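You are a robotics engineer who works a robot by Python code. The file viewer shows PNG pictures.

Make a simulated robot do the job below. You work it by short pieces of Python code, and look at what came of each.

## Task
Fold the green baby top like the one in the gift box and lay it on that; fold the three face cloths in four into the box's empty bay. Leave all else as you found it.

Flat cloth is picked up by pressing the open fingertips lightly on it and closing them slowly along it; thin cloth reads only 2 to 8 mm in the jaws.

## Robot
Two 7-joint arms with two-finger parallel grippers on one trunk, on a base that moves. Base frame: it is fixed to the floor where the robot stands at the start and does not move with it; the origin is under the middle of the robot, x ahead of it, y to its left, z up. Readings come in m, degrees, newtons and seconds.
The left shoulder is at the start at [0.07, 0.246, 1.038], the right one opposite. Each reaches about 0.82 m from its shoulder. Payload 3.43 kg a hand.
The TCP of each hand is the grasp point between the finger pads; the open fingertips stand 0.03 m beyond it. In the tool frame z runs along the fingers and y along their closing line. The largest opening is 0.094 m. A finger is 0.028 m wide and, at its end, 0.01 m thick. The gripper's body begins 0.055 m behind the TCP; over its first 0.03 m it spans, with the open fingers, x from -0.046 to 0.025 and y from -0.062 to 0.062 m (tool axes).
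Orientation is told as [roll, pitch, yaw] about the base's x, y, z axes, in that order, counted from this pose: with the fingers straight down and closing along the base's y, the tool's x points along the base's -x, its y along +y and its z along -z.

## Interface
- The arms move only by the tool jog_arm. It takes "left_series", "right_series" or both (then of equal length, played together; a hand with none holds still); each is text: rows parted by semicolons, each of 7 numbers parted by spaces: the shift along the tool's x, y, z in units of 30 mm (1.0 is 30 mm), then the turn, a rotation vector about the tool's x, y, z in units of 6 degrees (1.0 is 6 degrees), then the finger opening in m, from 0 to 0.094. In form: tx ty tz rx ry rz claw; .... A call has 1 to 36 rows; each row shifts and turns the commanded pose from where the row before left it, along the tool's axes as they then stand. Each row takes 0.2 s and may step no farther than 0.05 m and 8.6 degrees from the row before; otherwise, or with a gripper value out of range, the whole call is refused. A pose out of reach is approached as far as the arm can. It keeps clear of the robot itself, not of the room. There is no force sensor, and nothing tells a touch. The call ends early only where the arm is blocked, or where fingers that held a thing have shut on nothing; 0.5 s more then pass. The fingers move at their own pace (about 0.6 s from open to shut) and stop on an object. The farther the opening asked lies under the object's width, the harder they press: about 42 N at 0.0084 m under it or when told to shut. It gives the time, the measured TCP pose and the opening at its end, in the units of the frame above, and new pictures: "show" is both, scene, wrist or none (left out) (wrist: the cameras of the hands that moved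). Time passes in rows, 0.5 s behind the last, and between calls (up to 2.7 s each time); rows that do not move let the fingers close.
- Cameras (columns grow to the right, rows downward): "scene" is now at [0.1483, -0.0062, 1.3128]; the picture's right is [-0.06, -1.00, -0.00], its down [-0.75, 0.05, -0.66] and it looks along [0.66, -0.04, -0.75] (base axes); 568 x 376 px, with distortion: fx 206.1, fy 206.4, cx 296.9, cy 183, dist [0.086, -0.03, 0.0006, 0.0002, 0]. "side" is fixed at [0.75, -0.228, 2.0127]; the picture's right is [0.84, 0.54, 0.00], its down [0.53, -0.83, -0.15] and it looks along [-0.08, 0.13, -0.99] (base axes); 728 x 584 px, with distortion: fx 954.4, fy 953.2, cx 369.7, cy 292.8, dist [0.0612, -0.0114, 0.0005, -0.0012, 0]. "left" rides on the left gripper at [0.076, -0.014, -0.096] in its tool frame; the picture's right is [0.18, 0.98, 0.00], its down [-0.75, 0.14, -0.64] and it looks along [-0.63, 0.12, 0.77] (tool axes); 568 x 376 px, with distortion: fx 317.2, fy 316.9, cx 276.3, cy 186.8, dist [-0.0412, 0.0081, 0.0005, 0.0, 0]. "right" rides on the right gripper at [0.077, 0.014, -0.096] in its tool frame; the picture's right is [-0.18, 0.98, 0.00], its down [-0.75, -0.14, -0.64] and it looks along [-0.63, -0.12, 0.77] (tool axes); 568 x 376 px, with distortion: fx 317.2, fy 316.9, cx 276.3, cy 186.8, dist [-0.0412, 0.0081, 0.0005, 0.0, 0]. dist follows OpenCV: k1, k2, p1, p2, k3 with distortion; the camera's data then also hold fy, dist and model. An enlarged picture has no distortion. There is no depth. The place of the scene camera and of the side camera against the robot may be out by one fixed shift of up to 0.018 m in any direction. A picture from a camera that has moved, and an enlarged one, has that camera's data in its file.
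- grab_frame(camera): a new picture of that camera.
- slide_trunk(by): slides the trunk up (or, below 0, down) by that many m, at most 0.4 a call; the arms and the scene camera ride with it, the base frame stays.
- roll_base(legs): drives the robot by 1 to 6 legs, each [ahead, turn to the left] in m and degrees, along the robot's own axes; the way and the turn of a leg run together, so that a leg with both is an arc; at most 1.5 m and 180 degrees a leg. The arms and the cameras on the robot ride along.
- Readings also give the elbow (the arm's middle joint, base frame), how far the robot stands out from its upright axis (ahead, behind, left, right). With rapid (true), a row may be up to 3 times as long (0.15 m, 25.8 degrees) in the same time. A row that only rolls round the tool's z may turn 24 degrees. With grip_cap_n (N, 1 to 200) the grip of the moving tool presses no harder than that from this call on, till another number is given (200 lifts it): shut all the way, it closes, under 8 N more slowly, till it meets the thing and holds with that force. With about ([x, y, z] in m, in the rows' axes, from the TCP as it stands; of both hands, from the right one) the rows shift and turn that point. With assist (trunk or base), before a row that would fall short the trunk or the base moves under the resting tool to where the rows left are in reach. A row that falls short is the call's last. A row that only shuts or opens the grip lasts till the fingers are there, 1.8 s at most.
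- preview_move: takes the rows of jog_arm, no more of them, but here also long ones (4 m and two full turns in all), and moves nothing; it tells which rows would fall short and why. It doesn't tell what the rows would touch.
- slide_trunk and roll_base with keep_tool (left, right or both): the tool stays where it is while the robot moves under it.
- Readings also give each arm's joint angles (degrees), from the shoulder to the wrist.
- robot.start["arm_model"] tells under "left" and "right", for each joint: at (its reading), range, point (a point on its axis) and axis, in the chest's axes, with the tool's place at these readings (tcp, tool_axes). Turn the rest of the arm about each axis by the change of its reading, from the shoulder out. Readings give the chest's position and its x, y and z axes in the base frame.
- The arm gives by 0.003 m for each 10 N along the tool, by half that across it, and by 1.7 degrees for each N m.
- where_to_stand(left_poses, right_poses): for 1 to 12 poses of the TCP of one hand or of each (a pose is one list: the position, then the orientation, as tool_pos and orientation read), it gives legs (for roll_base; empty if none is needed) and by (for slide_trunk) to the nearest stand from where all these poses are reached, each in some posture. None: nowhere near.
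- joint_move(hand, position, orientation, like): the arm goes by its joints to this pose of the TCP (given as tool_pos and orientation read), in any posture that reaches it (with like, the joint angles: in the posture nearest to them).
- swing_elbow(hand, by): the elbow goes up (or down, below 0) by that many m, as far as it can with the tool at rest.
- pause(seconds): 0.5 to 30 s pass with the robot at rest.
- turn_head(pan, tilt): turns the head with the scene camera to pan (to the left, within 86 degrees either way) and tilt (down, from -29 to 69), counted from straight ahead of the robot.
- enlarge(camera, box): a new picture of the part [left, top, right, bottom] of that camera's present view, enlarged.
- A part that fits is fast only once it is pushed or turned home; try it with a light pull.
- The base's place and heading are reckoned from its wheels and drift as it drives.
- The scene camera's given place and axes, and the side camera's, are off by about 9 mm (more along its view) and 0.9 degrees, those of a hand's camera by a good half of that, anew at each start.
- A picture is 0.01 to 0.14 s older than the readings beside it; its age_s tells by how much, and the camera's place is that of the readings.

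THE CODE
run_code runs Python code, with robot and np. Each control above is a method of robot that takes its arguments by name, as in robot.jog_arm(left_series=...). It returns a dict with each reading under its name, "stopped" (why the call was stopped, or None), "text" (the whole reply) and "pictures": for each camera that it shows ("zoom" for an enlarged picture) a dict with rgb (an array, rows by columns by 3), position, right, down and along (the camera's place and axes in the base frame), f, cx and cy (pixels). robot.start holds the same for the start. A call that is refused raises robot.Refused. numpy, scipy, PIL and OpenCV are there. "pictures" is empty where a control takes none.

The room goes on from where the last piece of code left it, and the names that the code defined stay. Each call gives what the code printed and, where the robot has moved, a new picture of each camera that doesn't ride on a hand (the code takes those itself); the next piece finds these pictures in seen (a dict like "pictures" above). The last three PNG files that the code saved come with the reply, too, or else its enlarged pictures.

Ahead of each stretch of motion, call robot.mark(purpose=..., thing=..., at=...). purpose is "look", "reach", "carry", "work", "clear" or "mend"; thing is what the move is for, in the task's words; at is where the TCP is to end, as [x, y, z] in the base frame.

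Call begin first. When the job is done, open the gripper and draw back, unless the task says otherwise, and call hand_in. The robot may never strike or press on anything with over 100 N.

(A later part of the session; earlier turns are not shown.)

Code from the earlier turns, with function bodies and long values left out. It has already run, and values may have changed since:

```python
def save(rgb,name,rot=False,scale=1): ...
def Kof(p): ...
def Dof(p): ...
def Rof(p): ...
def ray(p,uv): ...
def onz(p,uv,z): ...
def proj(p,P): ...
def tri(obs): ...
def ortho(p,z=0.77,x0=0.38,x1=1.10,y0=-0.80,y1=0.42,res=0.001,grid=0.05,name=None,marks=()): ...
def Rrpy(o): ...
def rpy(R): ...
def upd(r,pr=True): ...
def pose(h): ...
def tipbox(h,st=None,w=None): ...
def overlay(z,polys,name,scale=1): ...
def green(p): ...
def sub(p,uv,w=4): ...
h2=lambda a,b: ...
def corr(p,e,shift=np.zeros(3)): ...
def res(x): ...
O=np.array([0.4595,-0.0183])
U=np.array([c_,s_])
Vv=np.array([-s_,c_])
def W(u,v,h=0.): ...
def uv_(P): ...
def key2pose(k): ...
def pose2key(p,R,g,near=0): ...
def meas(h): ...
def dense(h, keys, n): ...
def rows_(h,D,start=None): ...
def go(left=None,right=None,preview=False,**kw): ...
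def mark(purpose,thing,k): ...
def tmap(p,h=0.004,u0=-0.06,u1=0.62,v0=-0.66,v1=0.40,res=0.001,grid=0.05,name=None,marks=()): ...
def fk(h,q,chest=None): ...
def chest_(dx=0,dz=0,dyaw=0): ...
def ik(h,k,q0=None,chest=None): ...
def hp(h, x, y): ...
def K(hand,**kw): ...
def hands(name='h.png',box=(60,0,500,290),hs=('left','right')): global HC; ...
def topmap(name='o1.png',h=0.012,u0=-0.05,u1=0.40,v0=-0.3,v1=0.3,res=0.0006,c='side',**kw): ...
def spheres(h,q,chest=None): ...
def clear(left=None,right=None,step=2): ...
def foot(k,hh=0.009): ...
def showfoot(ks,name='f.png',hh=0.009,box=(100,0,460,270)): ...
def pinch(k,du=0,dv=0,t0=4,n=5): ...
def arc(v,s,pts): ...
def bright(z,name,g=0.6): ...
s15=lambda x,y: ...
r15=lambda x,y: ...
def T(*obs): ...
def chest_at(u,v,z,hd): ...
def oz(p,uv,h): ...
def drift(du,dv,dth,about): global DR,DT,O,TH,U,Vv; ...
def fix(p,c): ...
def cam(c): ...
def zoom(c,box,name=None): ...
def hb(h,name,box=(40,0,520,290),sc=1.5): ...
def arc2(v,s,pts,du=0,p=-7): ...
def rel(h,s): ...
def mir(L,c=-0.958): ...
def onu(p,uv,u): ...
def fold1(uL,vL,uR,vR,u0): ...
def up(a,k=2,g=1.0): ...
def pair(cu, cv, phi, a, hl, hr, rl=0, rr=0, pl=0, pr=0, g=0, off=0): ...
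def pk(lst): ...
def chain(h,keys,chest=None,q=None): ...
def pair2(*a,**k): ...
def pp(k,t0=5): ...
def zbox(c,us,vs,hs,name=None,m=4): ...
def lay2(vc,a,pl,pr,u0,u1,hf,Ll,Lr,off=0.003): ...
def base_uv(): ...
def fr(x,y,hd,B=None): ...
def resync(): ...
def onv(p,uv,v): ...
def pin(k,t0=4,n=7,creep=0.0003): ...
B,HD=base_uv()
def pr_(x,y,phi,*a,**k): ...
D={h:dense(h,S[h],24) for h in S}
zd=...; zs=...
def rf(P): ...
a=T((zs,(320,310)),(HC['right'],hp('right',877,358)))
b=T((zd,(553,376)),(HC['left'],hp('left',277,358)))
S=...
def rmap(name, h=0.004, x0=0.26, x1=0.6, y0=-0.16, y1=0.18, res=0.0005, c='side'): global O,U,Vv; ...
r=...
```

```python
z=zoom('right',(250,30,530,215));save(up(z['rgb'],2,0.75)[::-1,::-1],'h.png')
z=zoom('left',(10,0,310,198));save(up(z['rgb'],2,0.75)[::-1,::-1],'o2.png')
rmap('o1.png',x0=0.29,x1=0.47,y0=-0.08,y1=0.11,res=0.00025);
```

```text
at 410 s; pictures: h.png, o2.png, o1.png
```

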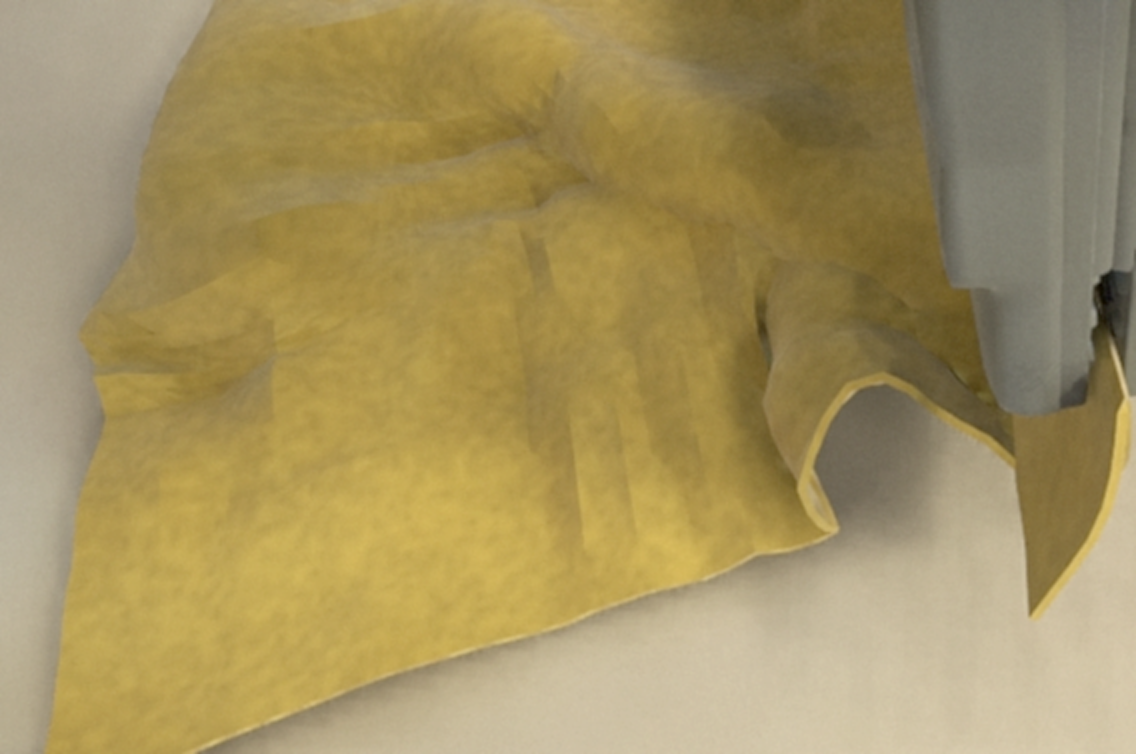

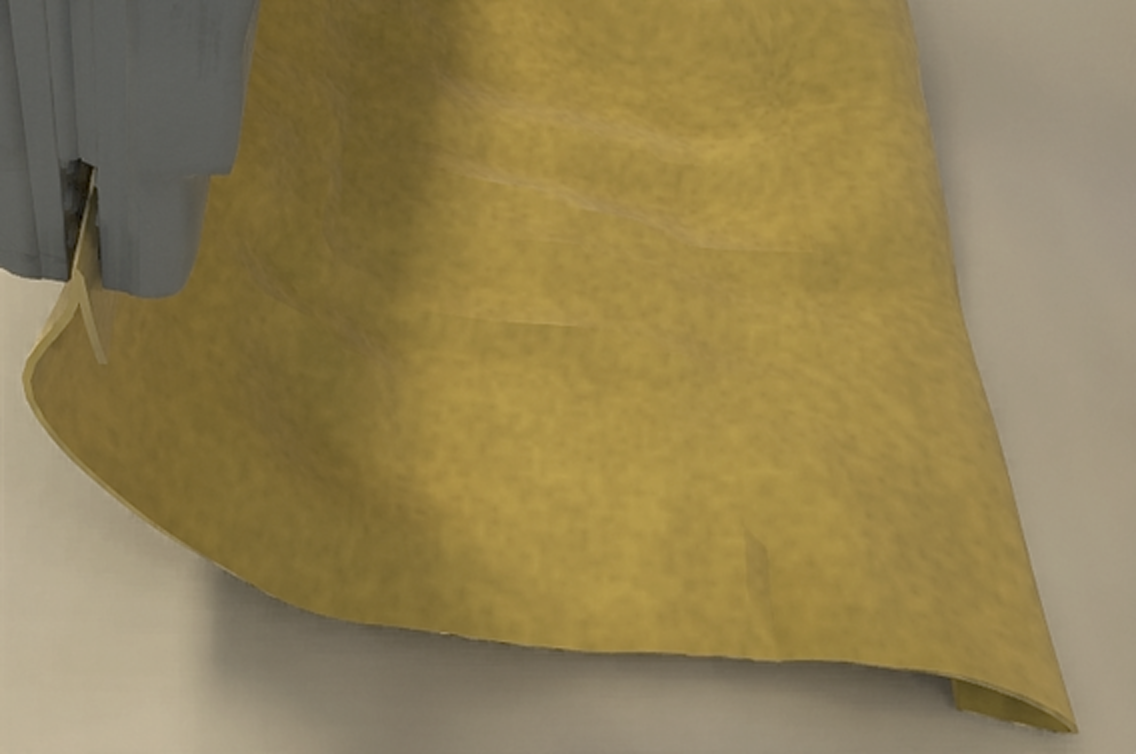

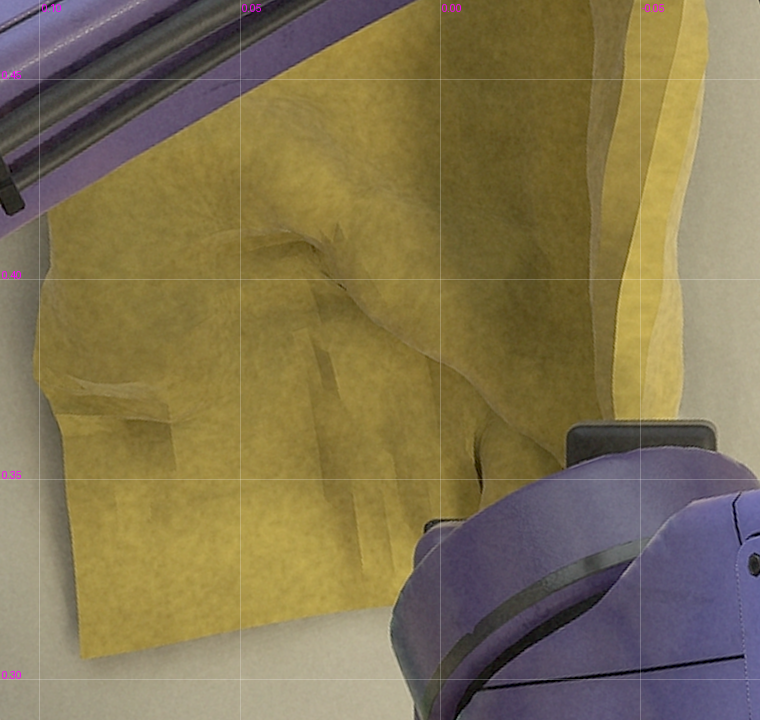

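```python
S=pk([(9,pr_(0.425,-0.128,90,0.103,0.05,0.05,0,4))])
r=go(**S,preview=True);clear(**S)
if 'every row' in r['text']:
    mark('work','yellow face cloth',S['left'][-1][1]);r=go(**S)
    hands('h.png',box=(0,0,568,376));rmap('o1.png',y0=-0.2,y1=0.14);rmap('o2.png',c='scene',y0=-0.2,y1=0.14)
```

```text
left max step [0.011 0.615]
right max step [0.012 0.615]
every row is in reach
clearance [0.065, 0.067, 0.069, 0.069, 0.068]
t 412.4 stopped None
  left at [   0.3966   -0.2642    0.0503   -0.1      -0.1    -171.65      0.0025] err [-0.0001  0.0003  0.0003 -0.1    -0.1     0.1832] q [70.0, -21.5, 84.9, 29.5, -75.0, -89.7, -100.0] el [0.613, -0.064, 1.127]
  right at [ 0.1929 -0.2936  0.0503  3.8    -0.2     8.35    0.0023] err [ 0.0001  0.0001  0.0003 -0.2    -0.2     0.1832] q [114.4, 21.3, 29.4, 128.5, -96.3, -38.1, 112.6] el [0.741, -0.496, 1.308]
at 412 s; pictures: scene, side, h.png, o1.png, o2.png
```

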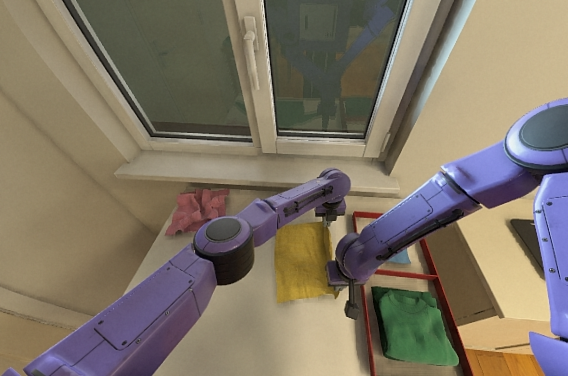

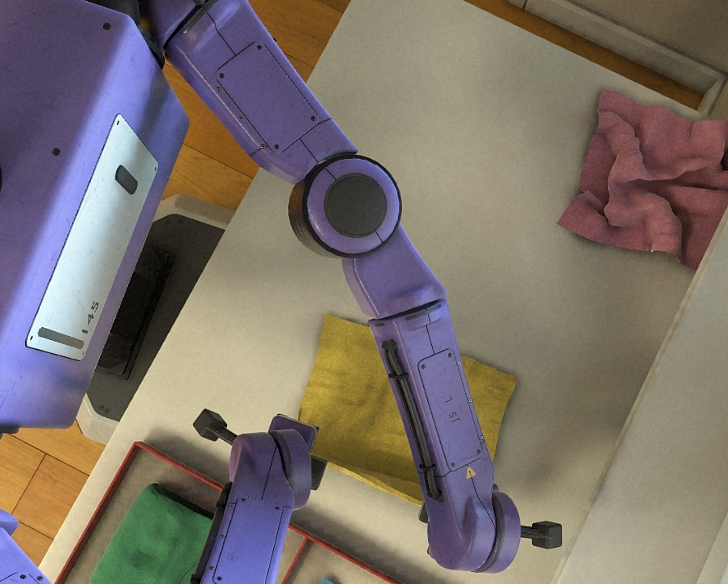

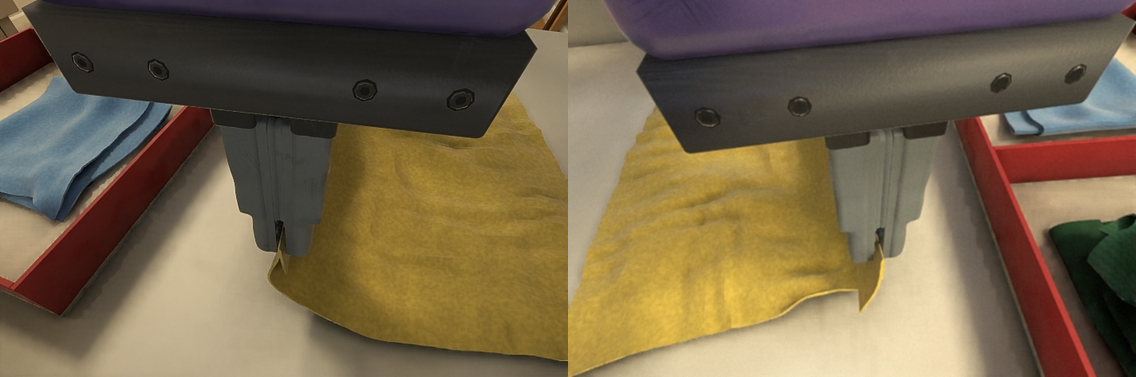

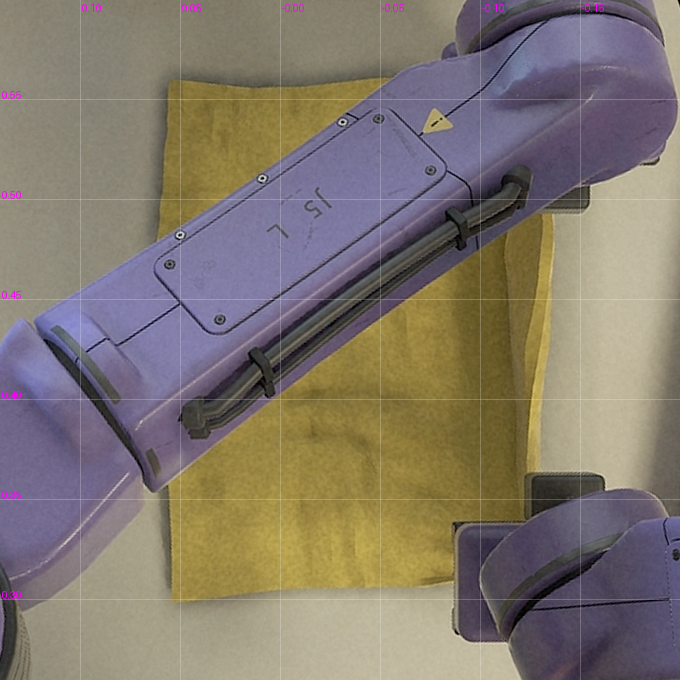

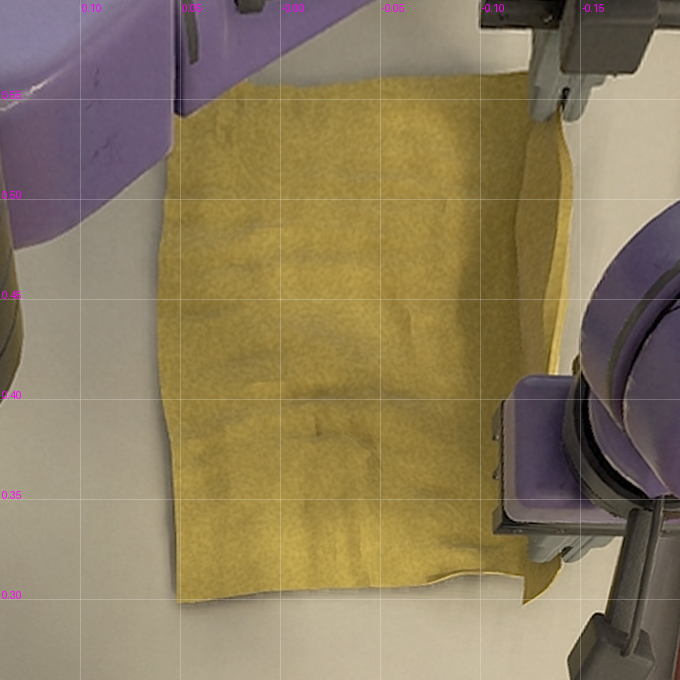

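```python
S=pk([(4,pr_(0.426,-0.085,90,0.1028,0.066,0.066,0,2)),(8,pr_(0.427,-0.035,90,0.1028,0.066,0.066)),(12,pr_(0.428,0.004,90,0.1028,0.045,0.045)),(14,pr_(0.428,0.011,90,0.1028,0.03,0.03)),(18,pr_(0.428,0.007,90,0.1028,0.012,0.012))])
r=go(**S,preview=True);clear(**S)
if 'every row' in r['text']:
    mark('work','yellow face cloth',S['left'][-1][1]);r=go(**S)
    hands('h.png',box=(100,0,460,238));rmap('o1.png',y0=-0.2,y1=0.14)
```

```text
left max step [0.014 0.   ]
right max step [0.014 0.656]
every row is in reach
clearance [0.072, 0.072, 0.072, 0.072, 0.072, 0.072, 0.072, 0.072, 0.072]
t 416.5 stopped None
  left at [   0.3799   -0.1305    0.0128   -0.1      -0.1    -171.75      0.0025] err [-0.0004  0.      0.0008 -0.1    -0.1     0.0832] q [68.5, 8.5, 83.5, 63.1, -80.3, -86.0, -96.7] el [0.603, 0.086, 1.107]
  right at [ 0.1769 -0.1596  0.013   0.1    -0.1     8.25    0.0023] err [ 0.0001  0.0001  0.001   0.1    -0.1     0.0832] q [103.4, -5.5, 40.5, 107.0, -78.8, -44.0, 117.8] el [0.729, -0.357, 1.262]
at 416 s; pictures: scene, side, h.png, o1.png
```

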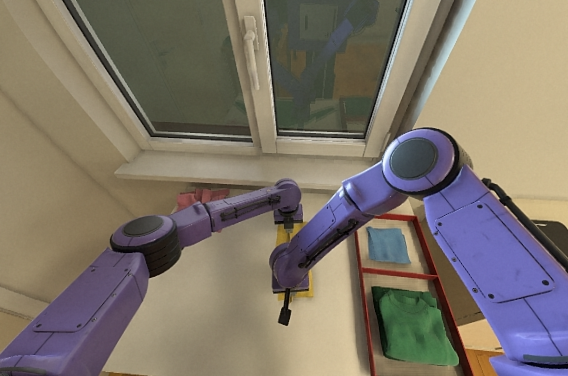

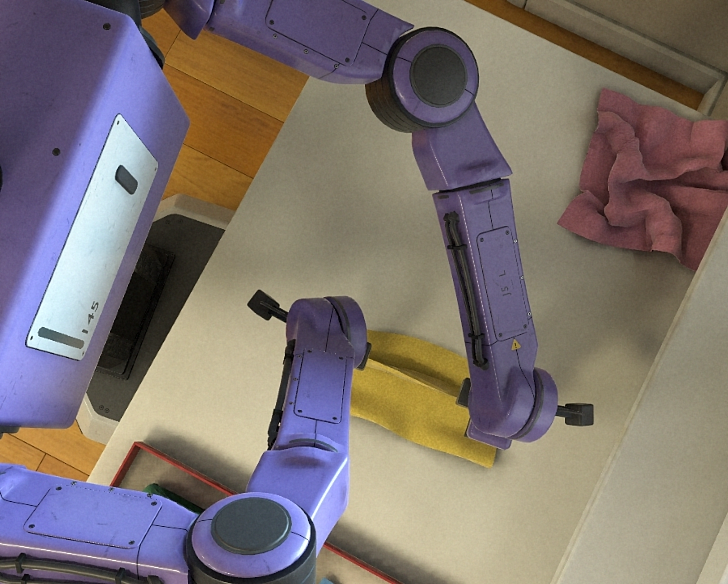

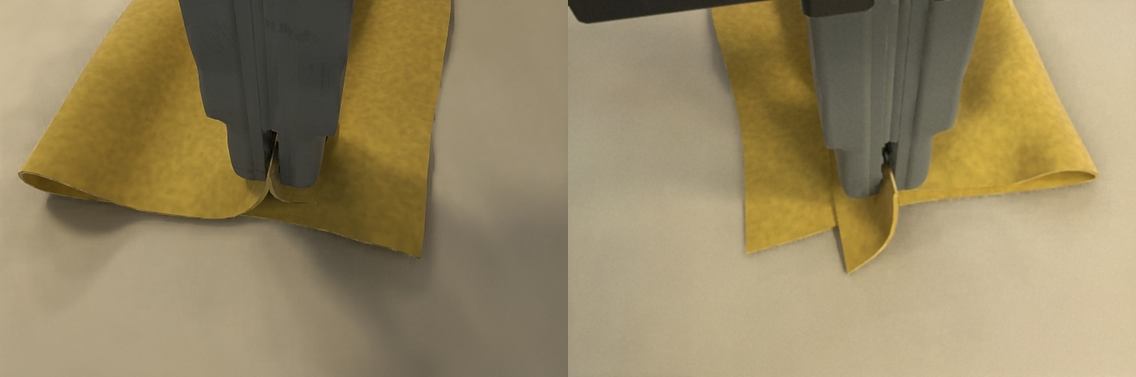

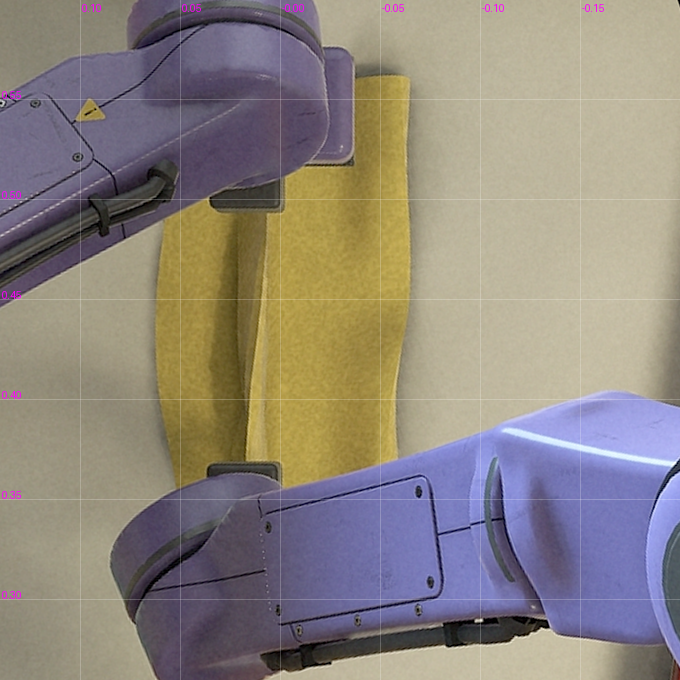

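```python
S=pk([(2,pr_(0.428,0.007,90,0.1028,0.0072,0.0075)),(3,pr_(0.428,0.0105,90,0.1028,0.0072,0.0075,g=0.010)),(8,pr_(0.428,0.026,90,0.1028,0.0074,0.0077,g=0.04)),(9,pr_(0.428,0.027,90,0.1028,0.009,0.009,g=0.04)),(12,pr_(0.428,0.029,90,0.1028,0.035,0.035,g=0.04))])
S2=pk([(16,pr_(0.429,0.022,64,0.092,0.07,0.07,0,0,-1,-2,g=0.04)),(20,pr_(0.43,0.01,32,0.07,0.07,0.07,0,0,-4,-6,g=0.04)),(26,pr_(0.43,0.0,0,0.052,0.045,0.045,0,0,-4,-9,g=0.04))])
for h in S:S[h]+=S2[h]
r=go(**S,preview=True);clear(**S)
if 'every row' in r['text']:
    mark('work','yellow face cloth',S['left'][-1][1]);r=go(**S)
    hands('h.png',box=(0,0,568,376));rmap('o1.png',y0=-0.14,y1=0.14);rmap('o2.png',c='scene',y0=-0.14,y1=0.14)
```

```text
left max step [0.016 8.584]
right max step [0.019 8.598]
every row is in reach
clearance [0.071, 0.071, 0.07, 0.07, 0.071, 0.072, 0.064, 0.056, 0.038, 0.026, 0.013, 0.001, -0.004]
t 422.2 stopped None
  left at [  0.2743  -0.1      0.0452  -0.1     -3.8    -81.75     0.0398] err [ 0.0001  0.0002  0.0002 -0.1     0.2     0.0832] q [76.1, 29.6, 74.8, 101.2, -83.1, -79.9, 8.5] el [0.565, 0.184, 1.145]
  right at [ 0.289  -0.2033  0.0458 -0.     -9.1    98.25    0.0403] err [ 0.0001 -0.0001  0.0008 -0.     -0.1     0.0832] q [98.0, 22.6, 49.2, 103.1, -74.9, -49.8, -1.0] el [0.755, -0.492, 1.236]
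at 422 s; pictures: scene, side, h.png, o1.png, o2.png
```

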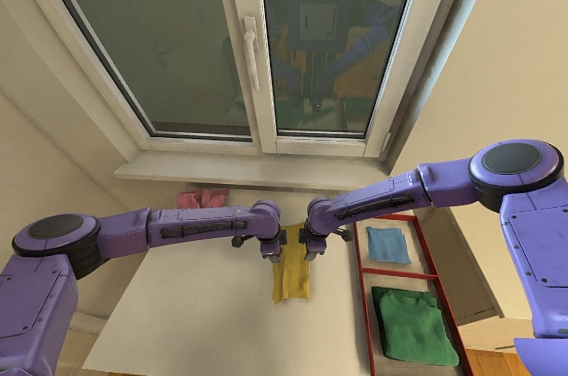

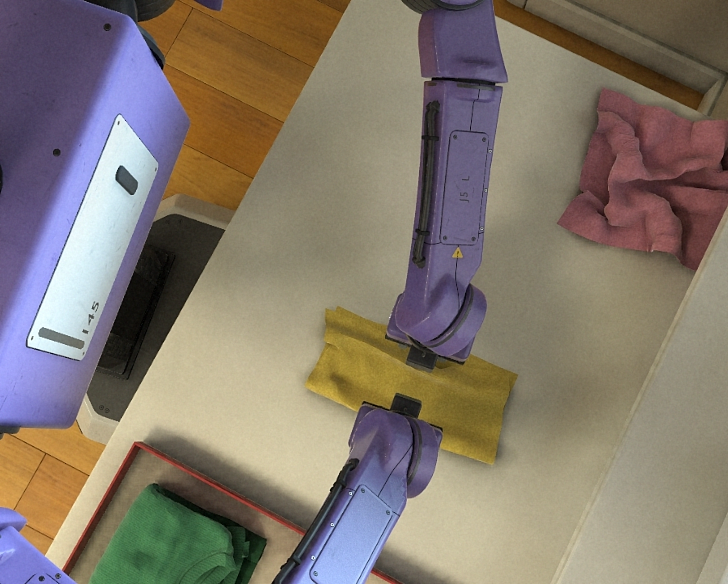

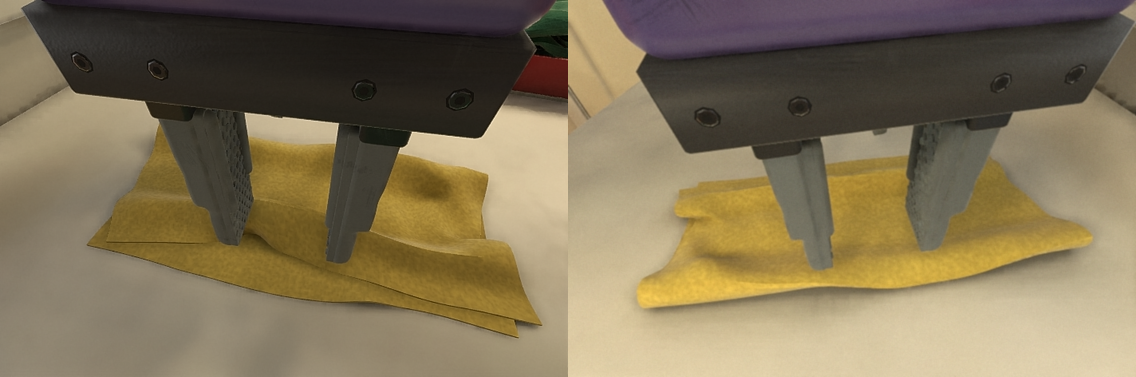

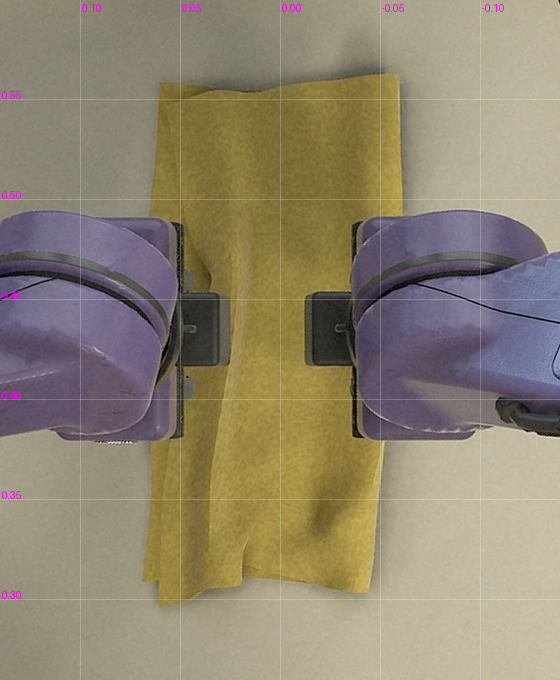

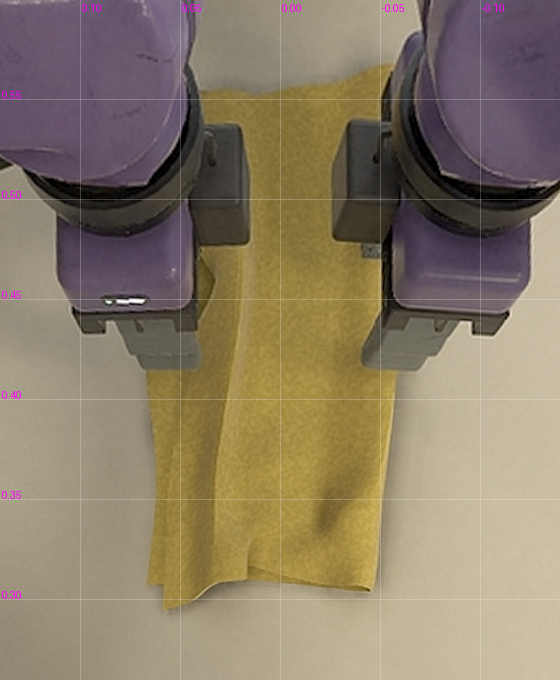

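```python
for p in[(830,287),(880,288),(930,281)]:print('fold',rf(oz(HC['right'],hp('right',*p),0.004)))
for p in[(215,279),(270,293),(330,301)]:print('lower hem',rf(oz(HC['left'],hp('left',*p),0.002)))
for p in[(200,240),(250,233),(290,253),(330,270)]:print('upper hem',rf(oz(HC['left'],hp('left',*p),0.007)))
def kk(x,y,h,p,side,g,yaw=0):
    c=fr(x,y,HD,B);return np.array([c[0],c[1],h,0,p,(-90 if side=='left' else 90)+HD+yaw,g])
kL=kk(0.433,0.043,0.0056,-3,'left',0.038);kR=kk(0.433,-0.042,0.0072,-11.5,'right',0.038)
showfoot({'left':kL,'right':kR},hh=0.005,box=(120,0,440,212))
```

```text
fold [ 0.4051 -0.0503]
fold [ 0.4327 -0.0567]
fold [ 0.4614 -0.0582]
lower hem [0.4685 0.0643]
lower hem [0.4357 0.0666]
lower hem [0.4025 0.0648]
upper hem [0.4849 0.0439]
upper hem [0.4562 0.033 ]
upper hem [0.429  0.0424]
upper hem [0.4046 0.049 ]
at 422 s; pictures: f.png
```

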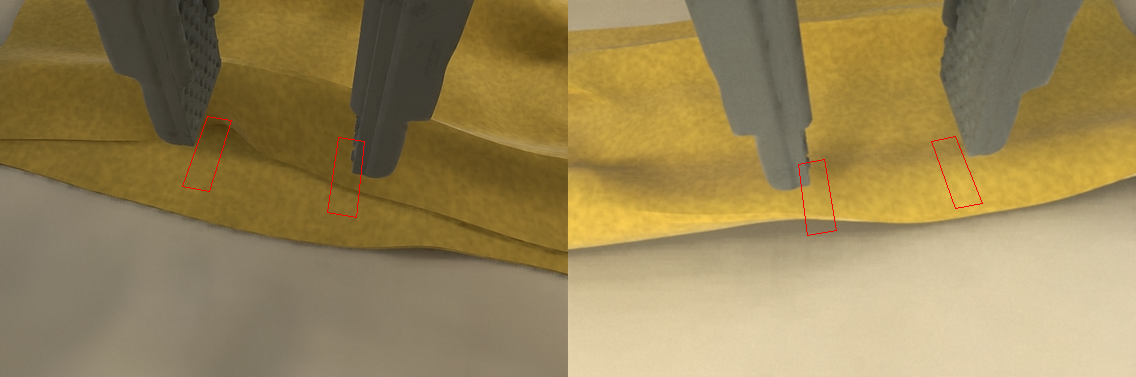

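```python
kL=kk(0.4325,0.040,0.0054,-4.5,'left',0.04);kR=kk(0.4325,-0.041,0.007,-12,'right',0.04)
def pp2(k):
    a=k.copy();a[2]+=0.014
    return [(3,a)]+pin(k,6,7)
S=dict(left=pp2(kL),right=pp2(kR))
r=go(**S,preview=True)
if 'every row' in r['text']:
    mark('reach','yellow face cloth',kL);r=go(**S)
    hands('h.png',box=(130,0,430,200));rmap('o1.png',y0=-0.14,y1=0.14)
```

```text
left max step [0.012 0.224]
right max step [0.011 1.344]
every row is in reach
t 432.6 stopped None
  left at [  0.2779  -0.1134   0.0091   0.2     -4.6    -81.95     0.0079] err [-0.0004 -0.0017  0.0027  0.2    -0.1    -0.1168] q [71.1, 26.1, 75.0, 95.3, -87.6, -76.4, 6.1] el [0.569, 0.167, 1.121]
  right at [  0.2902  -0.1912   0.0096  -0.1    -12.2     98.25     0.0078] err [ 0.0003  0.0008  0.0016 -0.1    -0.2     0.0832] q [91.2, 21.5, 49.9, 97.6, -78.9, -45.0, -3.9] el [0.756, -0.486, 1.203]
at 433 s; pictures: scene, side, h.png, o1.png
```

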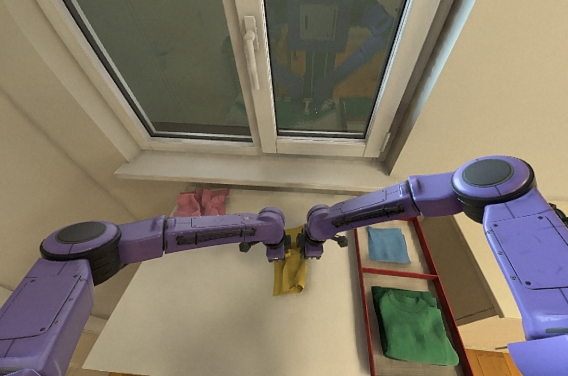

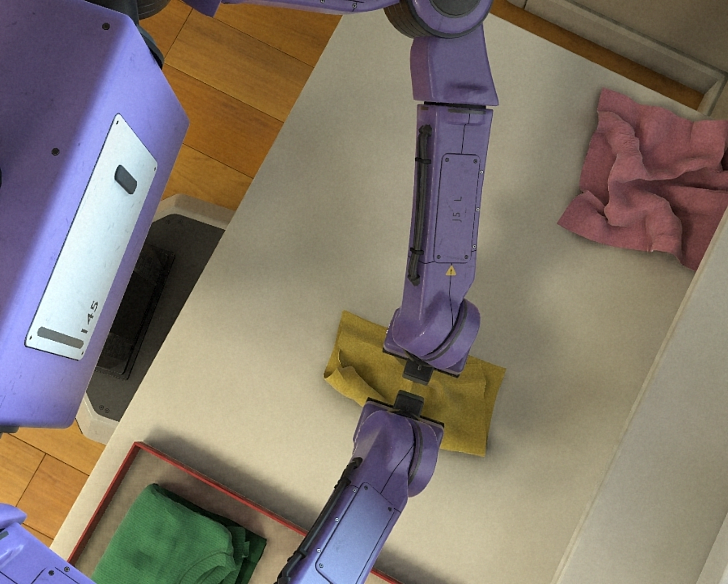

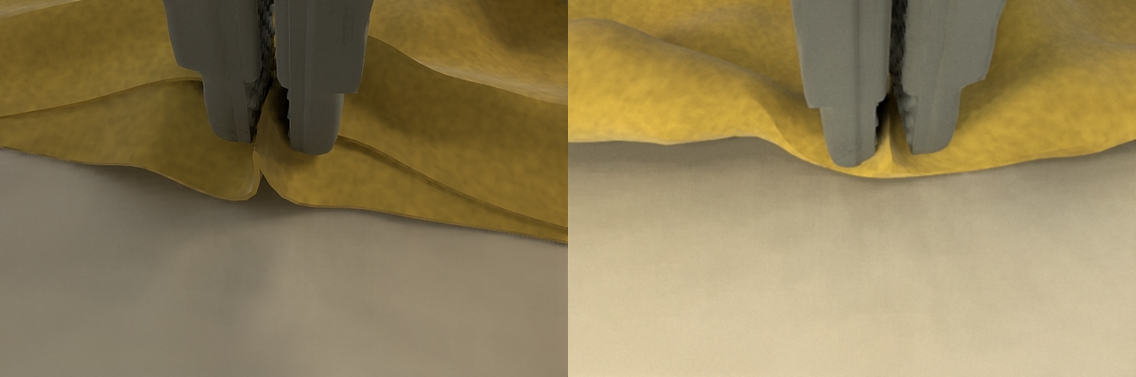

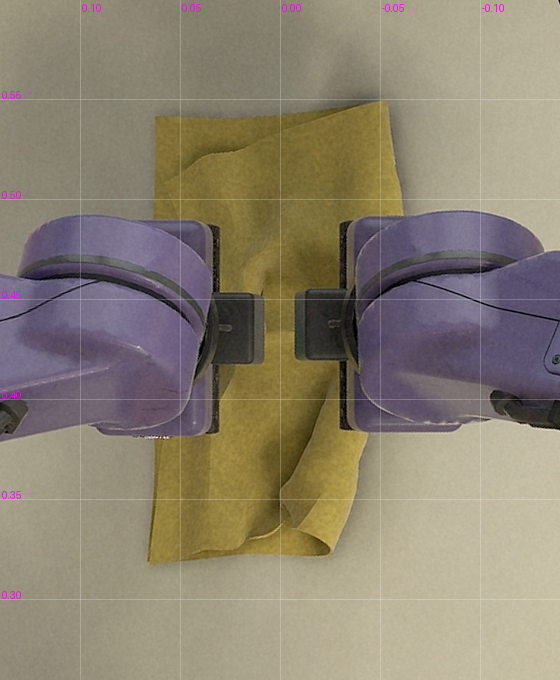

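```python
S=pk([(5,pr_(0.4325,-0.0005,0,0.0405,0.06,0.061,0,0,-4.5,-12)),(13,pr_(0.445,-0.01,0,0.041,0.185,0.186,0,0,-4.5,-12))])
r=go(**S,preview=True)
if 'every row' in r['text']:
    mark('work','yellow face cloth',S['left'][-1][1]);r=go(**S)
    hands('h.png',box=(100,0,460,238));zbox('scene',(0.2,0.38),(-0.25,-0.07),(0.03,0.22),'o2.png')
```

```text
left max step [0.02 0.  ]
right max step [0.02 0.  ]
every row is in reach
t 435.9 stopped None
  left at [  0.2923  -0.1186   0.1852   0.1     -4.3    -81.95     0.0026] err [ 0.0003  0.0003  0.0002  0.1     0.2    -0.1168] q [90.9, 29.4, 81.8, 105.6, -62.4, -93.3, 13.9] el [0.576, 0.184, 1.215]
  right at [  0.3041  -0.1997   0.1871   0.     -12.2     98.25     0.0022] err [ 0.0005  0.0004  0.0011  0.     -0.2     0.0832] q [113.6, 31.2, 56.8, 110.5, -54.9, -62.3, -5.5] el [0.735, -0.536, 1.304]
at 436 s; pictures: scene, side, h.png, o2.png
```

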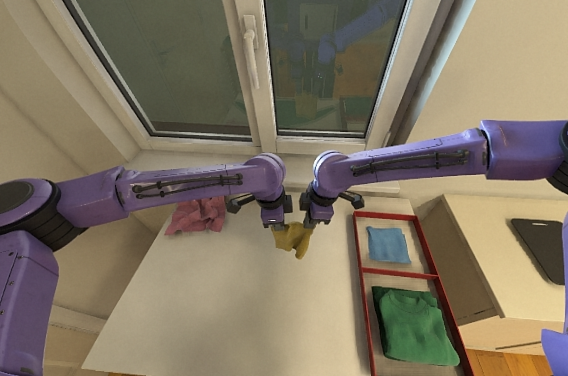

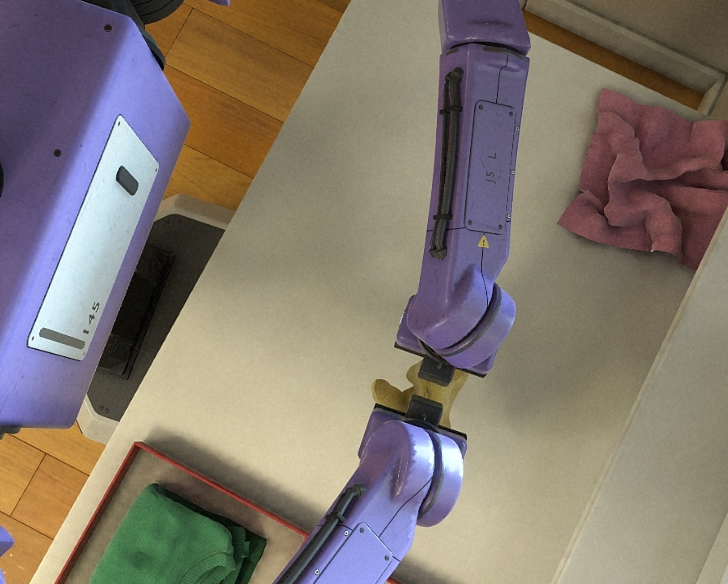

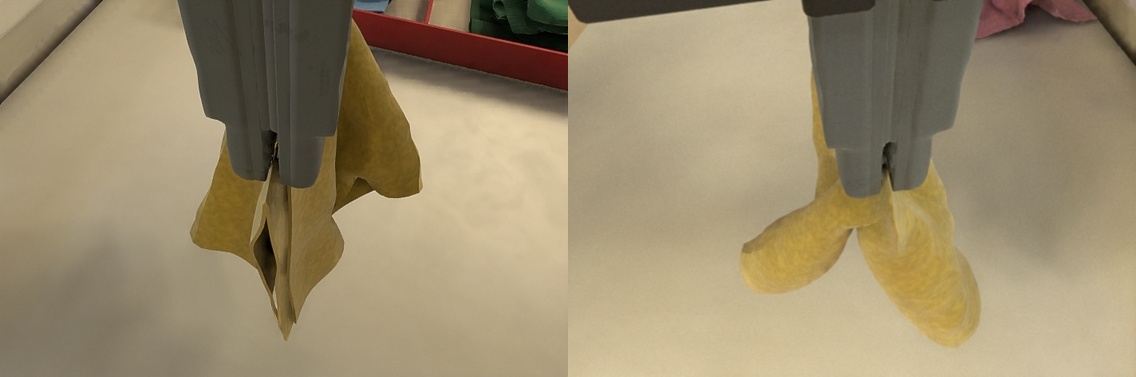

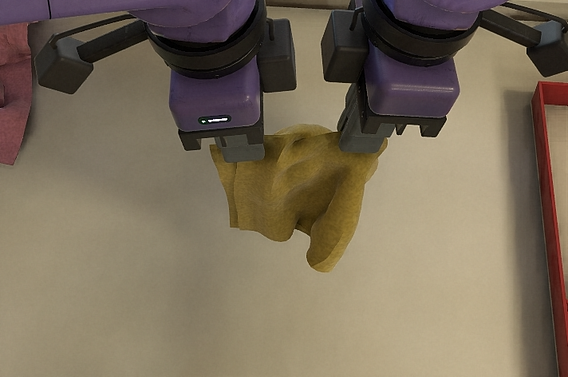

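```python
hands('h.png',box=(200,10,380,170));save(np.hstack([up(HC[h]['rgb'],1.6,0.7)[::-1,::-1] for h in HC]),'h.png')
z=zbox('scene',(0.25,0.33),(-0.23,-0.09),(0.07,0.19));save(up(z['rgb'],1.8,0.7),'o2.png')
z=zbox('side',(0.2,0.36),(-0.23,-0.09),(0.07,0.19));save(up(z['rgb'],1.2,0.7),'o1.png')
```

```text
at 436 s; pictures: h.png, o2.png, o1.png
```

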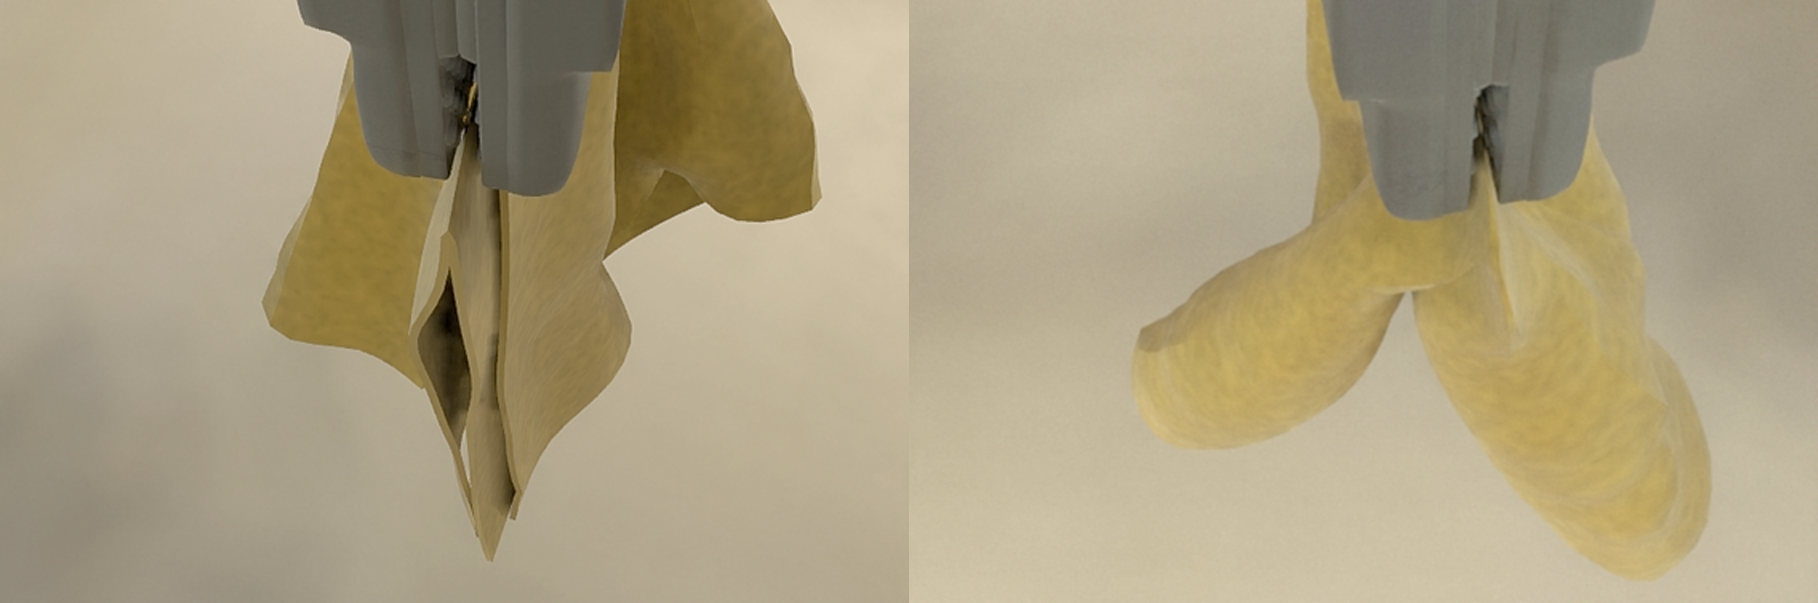

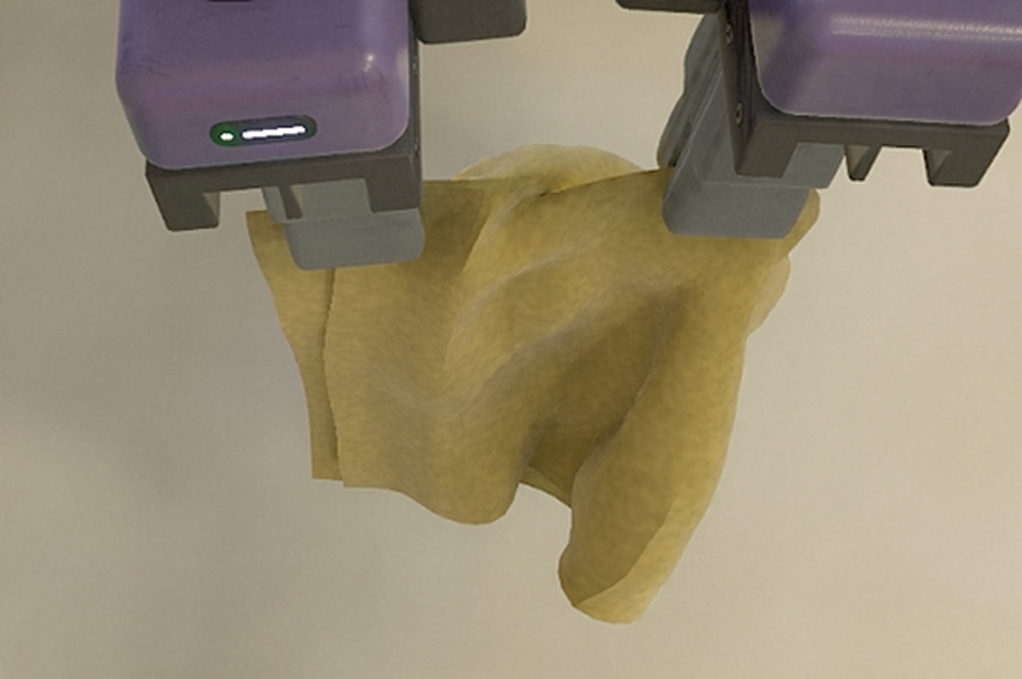

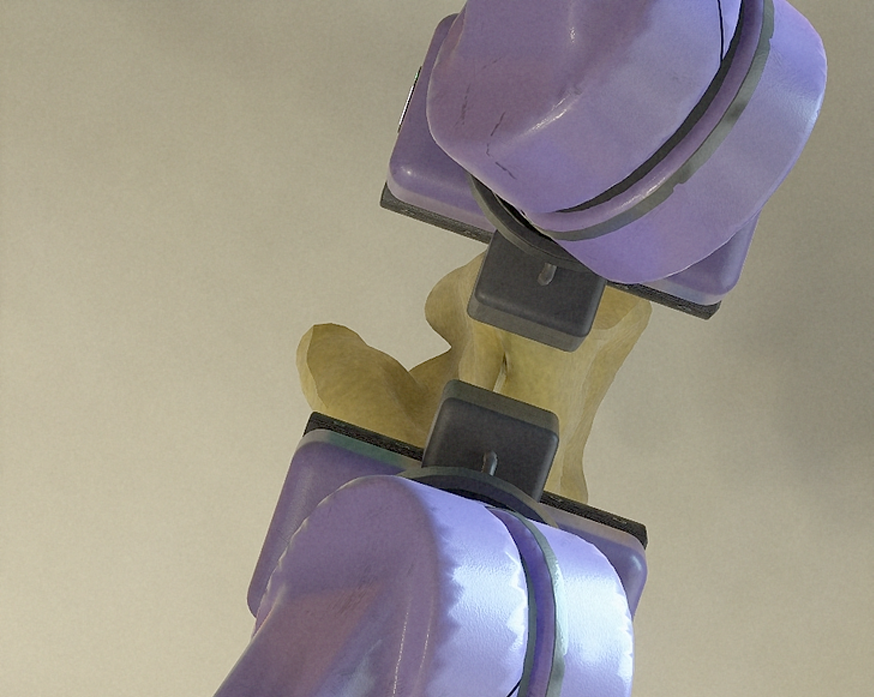

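```python
q=lambda x,h,r,a=0.0415:pr_(x,-0.01,0,a,h,h+0.001,-r,r,-4.5,-12)
S=pk([(6,q(0.385,0.128,0)),(10,q(0.415,0.107,3)),(14,q(0.46,0.065,8)),(18,q(0.505,0.03,13)),(24,q(0.56,0.022,15))])
r=go(**S,preview=True)
if 'every row' in r['text']:
    mark('mend','yellow face cloth',S['left'][-1][1]);r=go(**S)
    hands('h.png',box=(0,0,568,376));rmap('o1.png',x0=0.38,x1=0.62,y0=-0.12,y1=0.1,res=0.0003);rmap('o2.png',c='scene',x0=0.38,x1=0.62,y0=-0.12,y1=0.1,res=0.0003)
```

```text
left max step [0.018 1.47 ]
right max step [0.018 1.47 ]
every row is in reach
t 442.0 stopped None
  left at [  0.4056  -0.1021   0.0219 -15.2     -4.4    -81.65     0.0025] err [-0.0001 -0.     -0.0001 -0.2     0.1     0.1832] q [69.9, -4.6, 83.5, 26.3, -53.5, -96.8, -31.1] el [0.618, 0.021, 1.115]
  right at [  0.4183  -0.1842   0.0248  15.     -12.2     98.45     0.0022] err [ 0.0008  0.0001  0.0018 -0.     -0.2     0.2832] q [77.3, 4.4, 64.2, 38.7, -33.1, -83.9, -41.2] el [0.737, -0.398, 1.141]
at 442 s; pictures: scene, side, h.png, o1.png, o2.png
```

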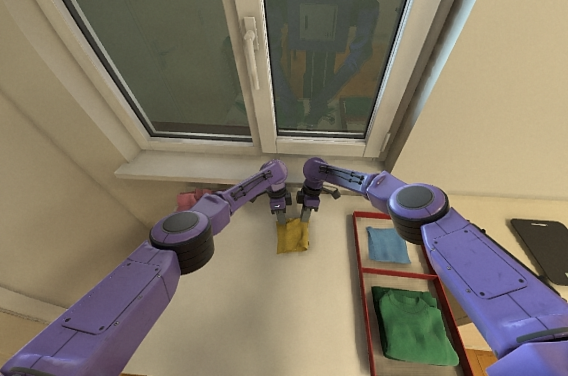

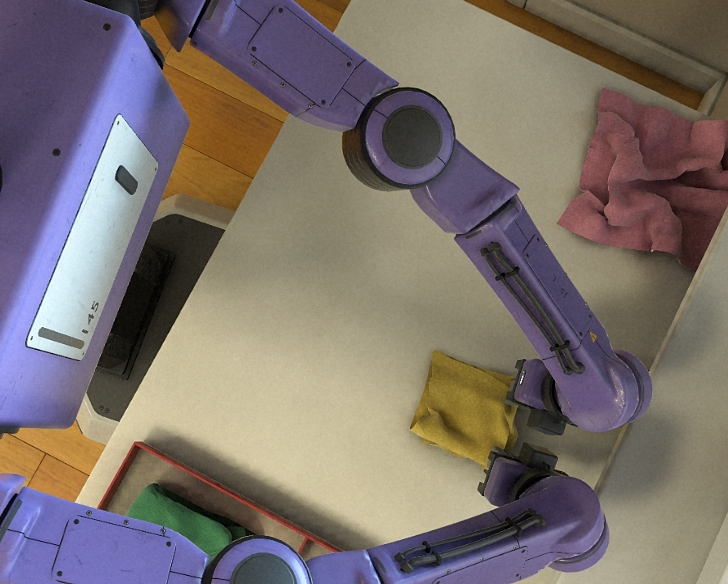

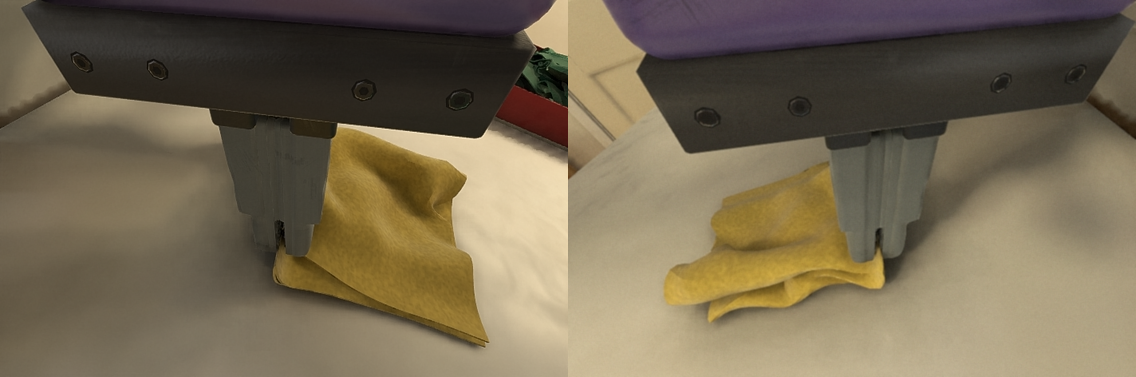

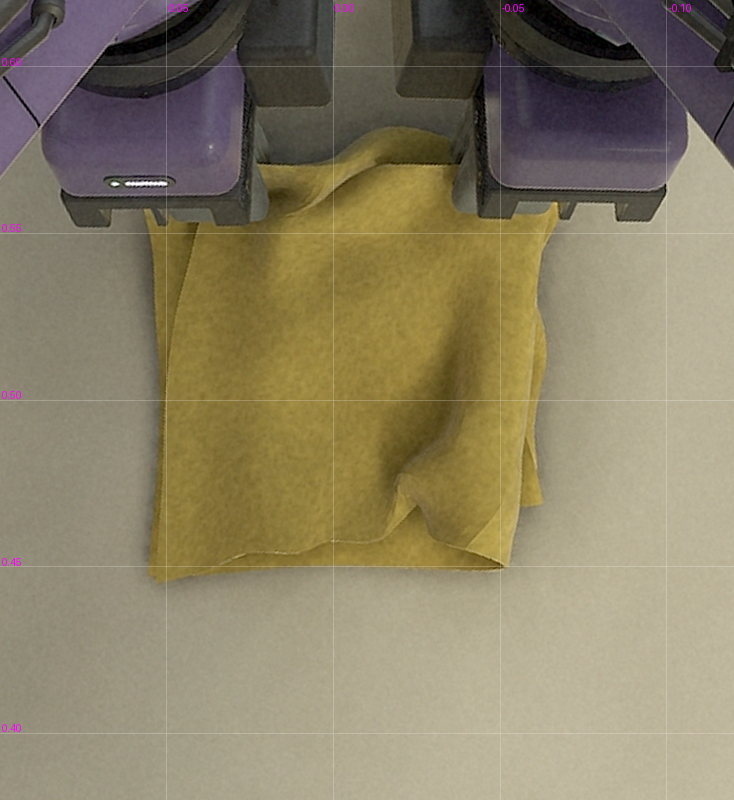

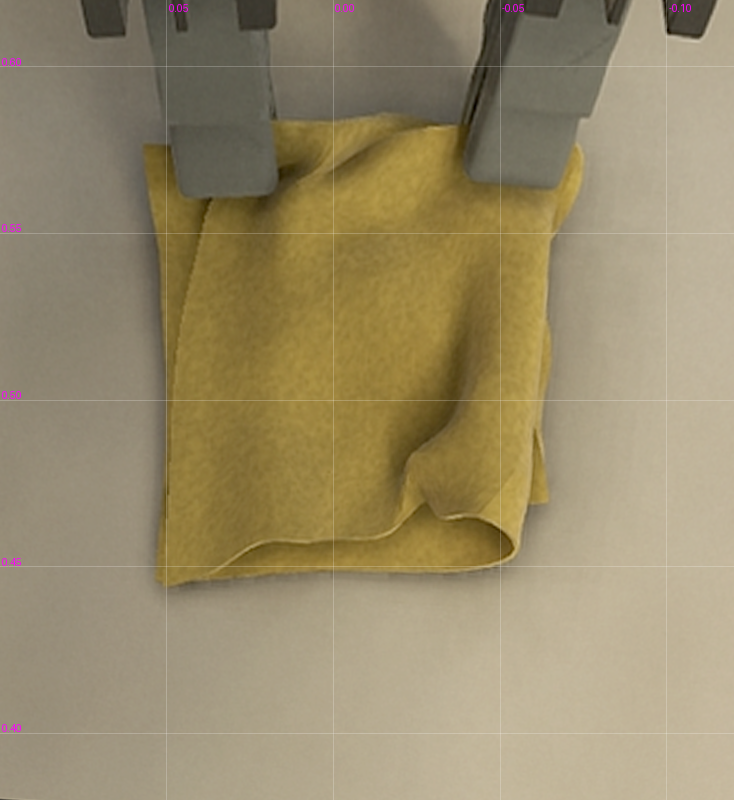

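```python
zb=zbox('scene',(0.24,0.47),(-0.6,-0.35),(0.0,0.05));tmap(zb,h=0.012,u0=0.23,u1=0.48,v0=-0.61,v1=-0.34,res=0.0004,name='o1.png')
S=pk([(5,q(0.535,0.085,9)),(12,q(0.46,0.19,2))])
mark('carry','yellow face cloth',np.array([0.31,-0.43,0.17,0,-4.5,-90,0]));r=go(**S)
r=robot.roll_base(legs=[[0,-23.5]]);upd(r);resync();print(base_uv())
hands('h.png',box=(0,0,568,376))
zb=zbox('scene',(0.0,0.47),(-0.62,-0.34),(0.0,0.05))
tmap(zb,h=0.05,u0=-0.03,u1=0.5,v0=-0.7,v1=-0.3,res=0.0007,name='o2.png');
```

```text
t 445.0 stopped None
  left at [  0.3066  -0.1163   0.19    -2.4     -4.6    -81.95     0.0025] err [-0.0002  0.      0.     -0.4    -0.1    -0.1168] q [91.1, 28.0, 82.0, 100.3, -58.3, -94.3, 9.8] el [0.58, 0.179, 1.218]
  right at [  0.3189  -0.1988   0.1922   2.1    -12.1     98.25     0.0022] err [ 0.0004 -0.0004  0.0012  0.1    -0.1     0.0832] q [111.1, 30.7, 59.1, 105.4, -50.4, -66.6, -9.0] el [0.739, -0.532, 1.297]
t 446.9 stopped None
  left [0.7981, -0.2953, 0.9844] [-1.9, -4.7, -99.9] w 0.0025 q [90.3, 28.1, 82.9, 100.6, -59.2, -94.9, 10.5] el [0.734, 0.043, 1.215]
  right [0.7827, -0.3857, 0.9864] [2.1, -12.0, 80.2] w 0.0022 q [111.0, 30.6, 59.1, 105.2, -50.4, -66.7, -9.1] el [0.589, -0.671, 1.297]
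  base [0.34, -0.2513, -9.8] chest [0.3384, -0.2486, 1.2172]
left [   0.3079   -0.3081    0.1895   -1.9      -4.7    -105.85      0.    ]
right [  0.2855  -0.3881   0.1921   2.1    -12.      74.25     0.    ]
(array([-0.1428, -0.212 ]), np.float64(-15.912507760373456))
at 447 s; pictures: scene, side, o1.png, h.png, o2.png
```

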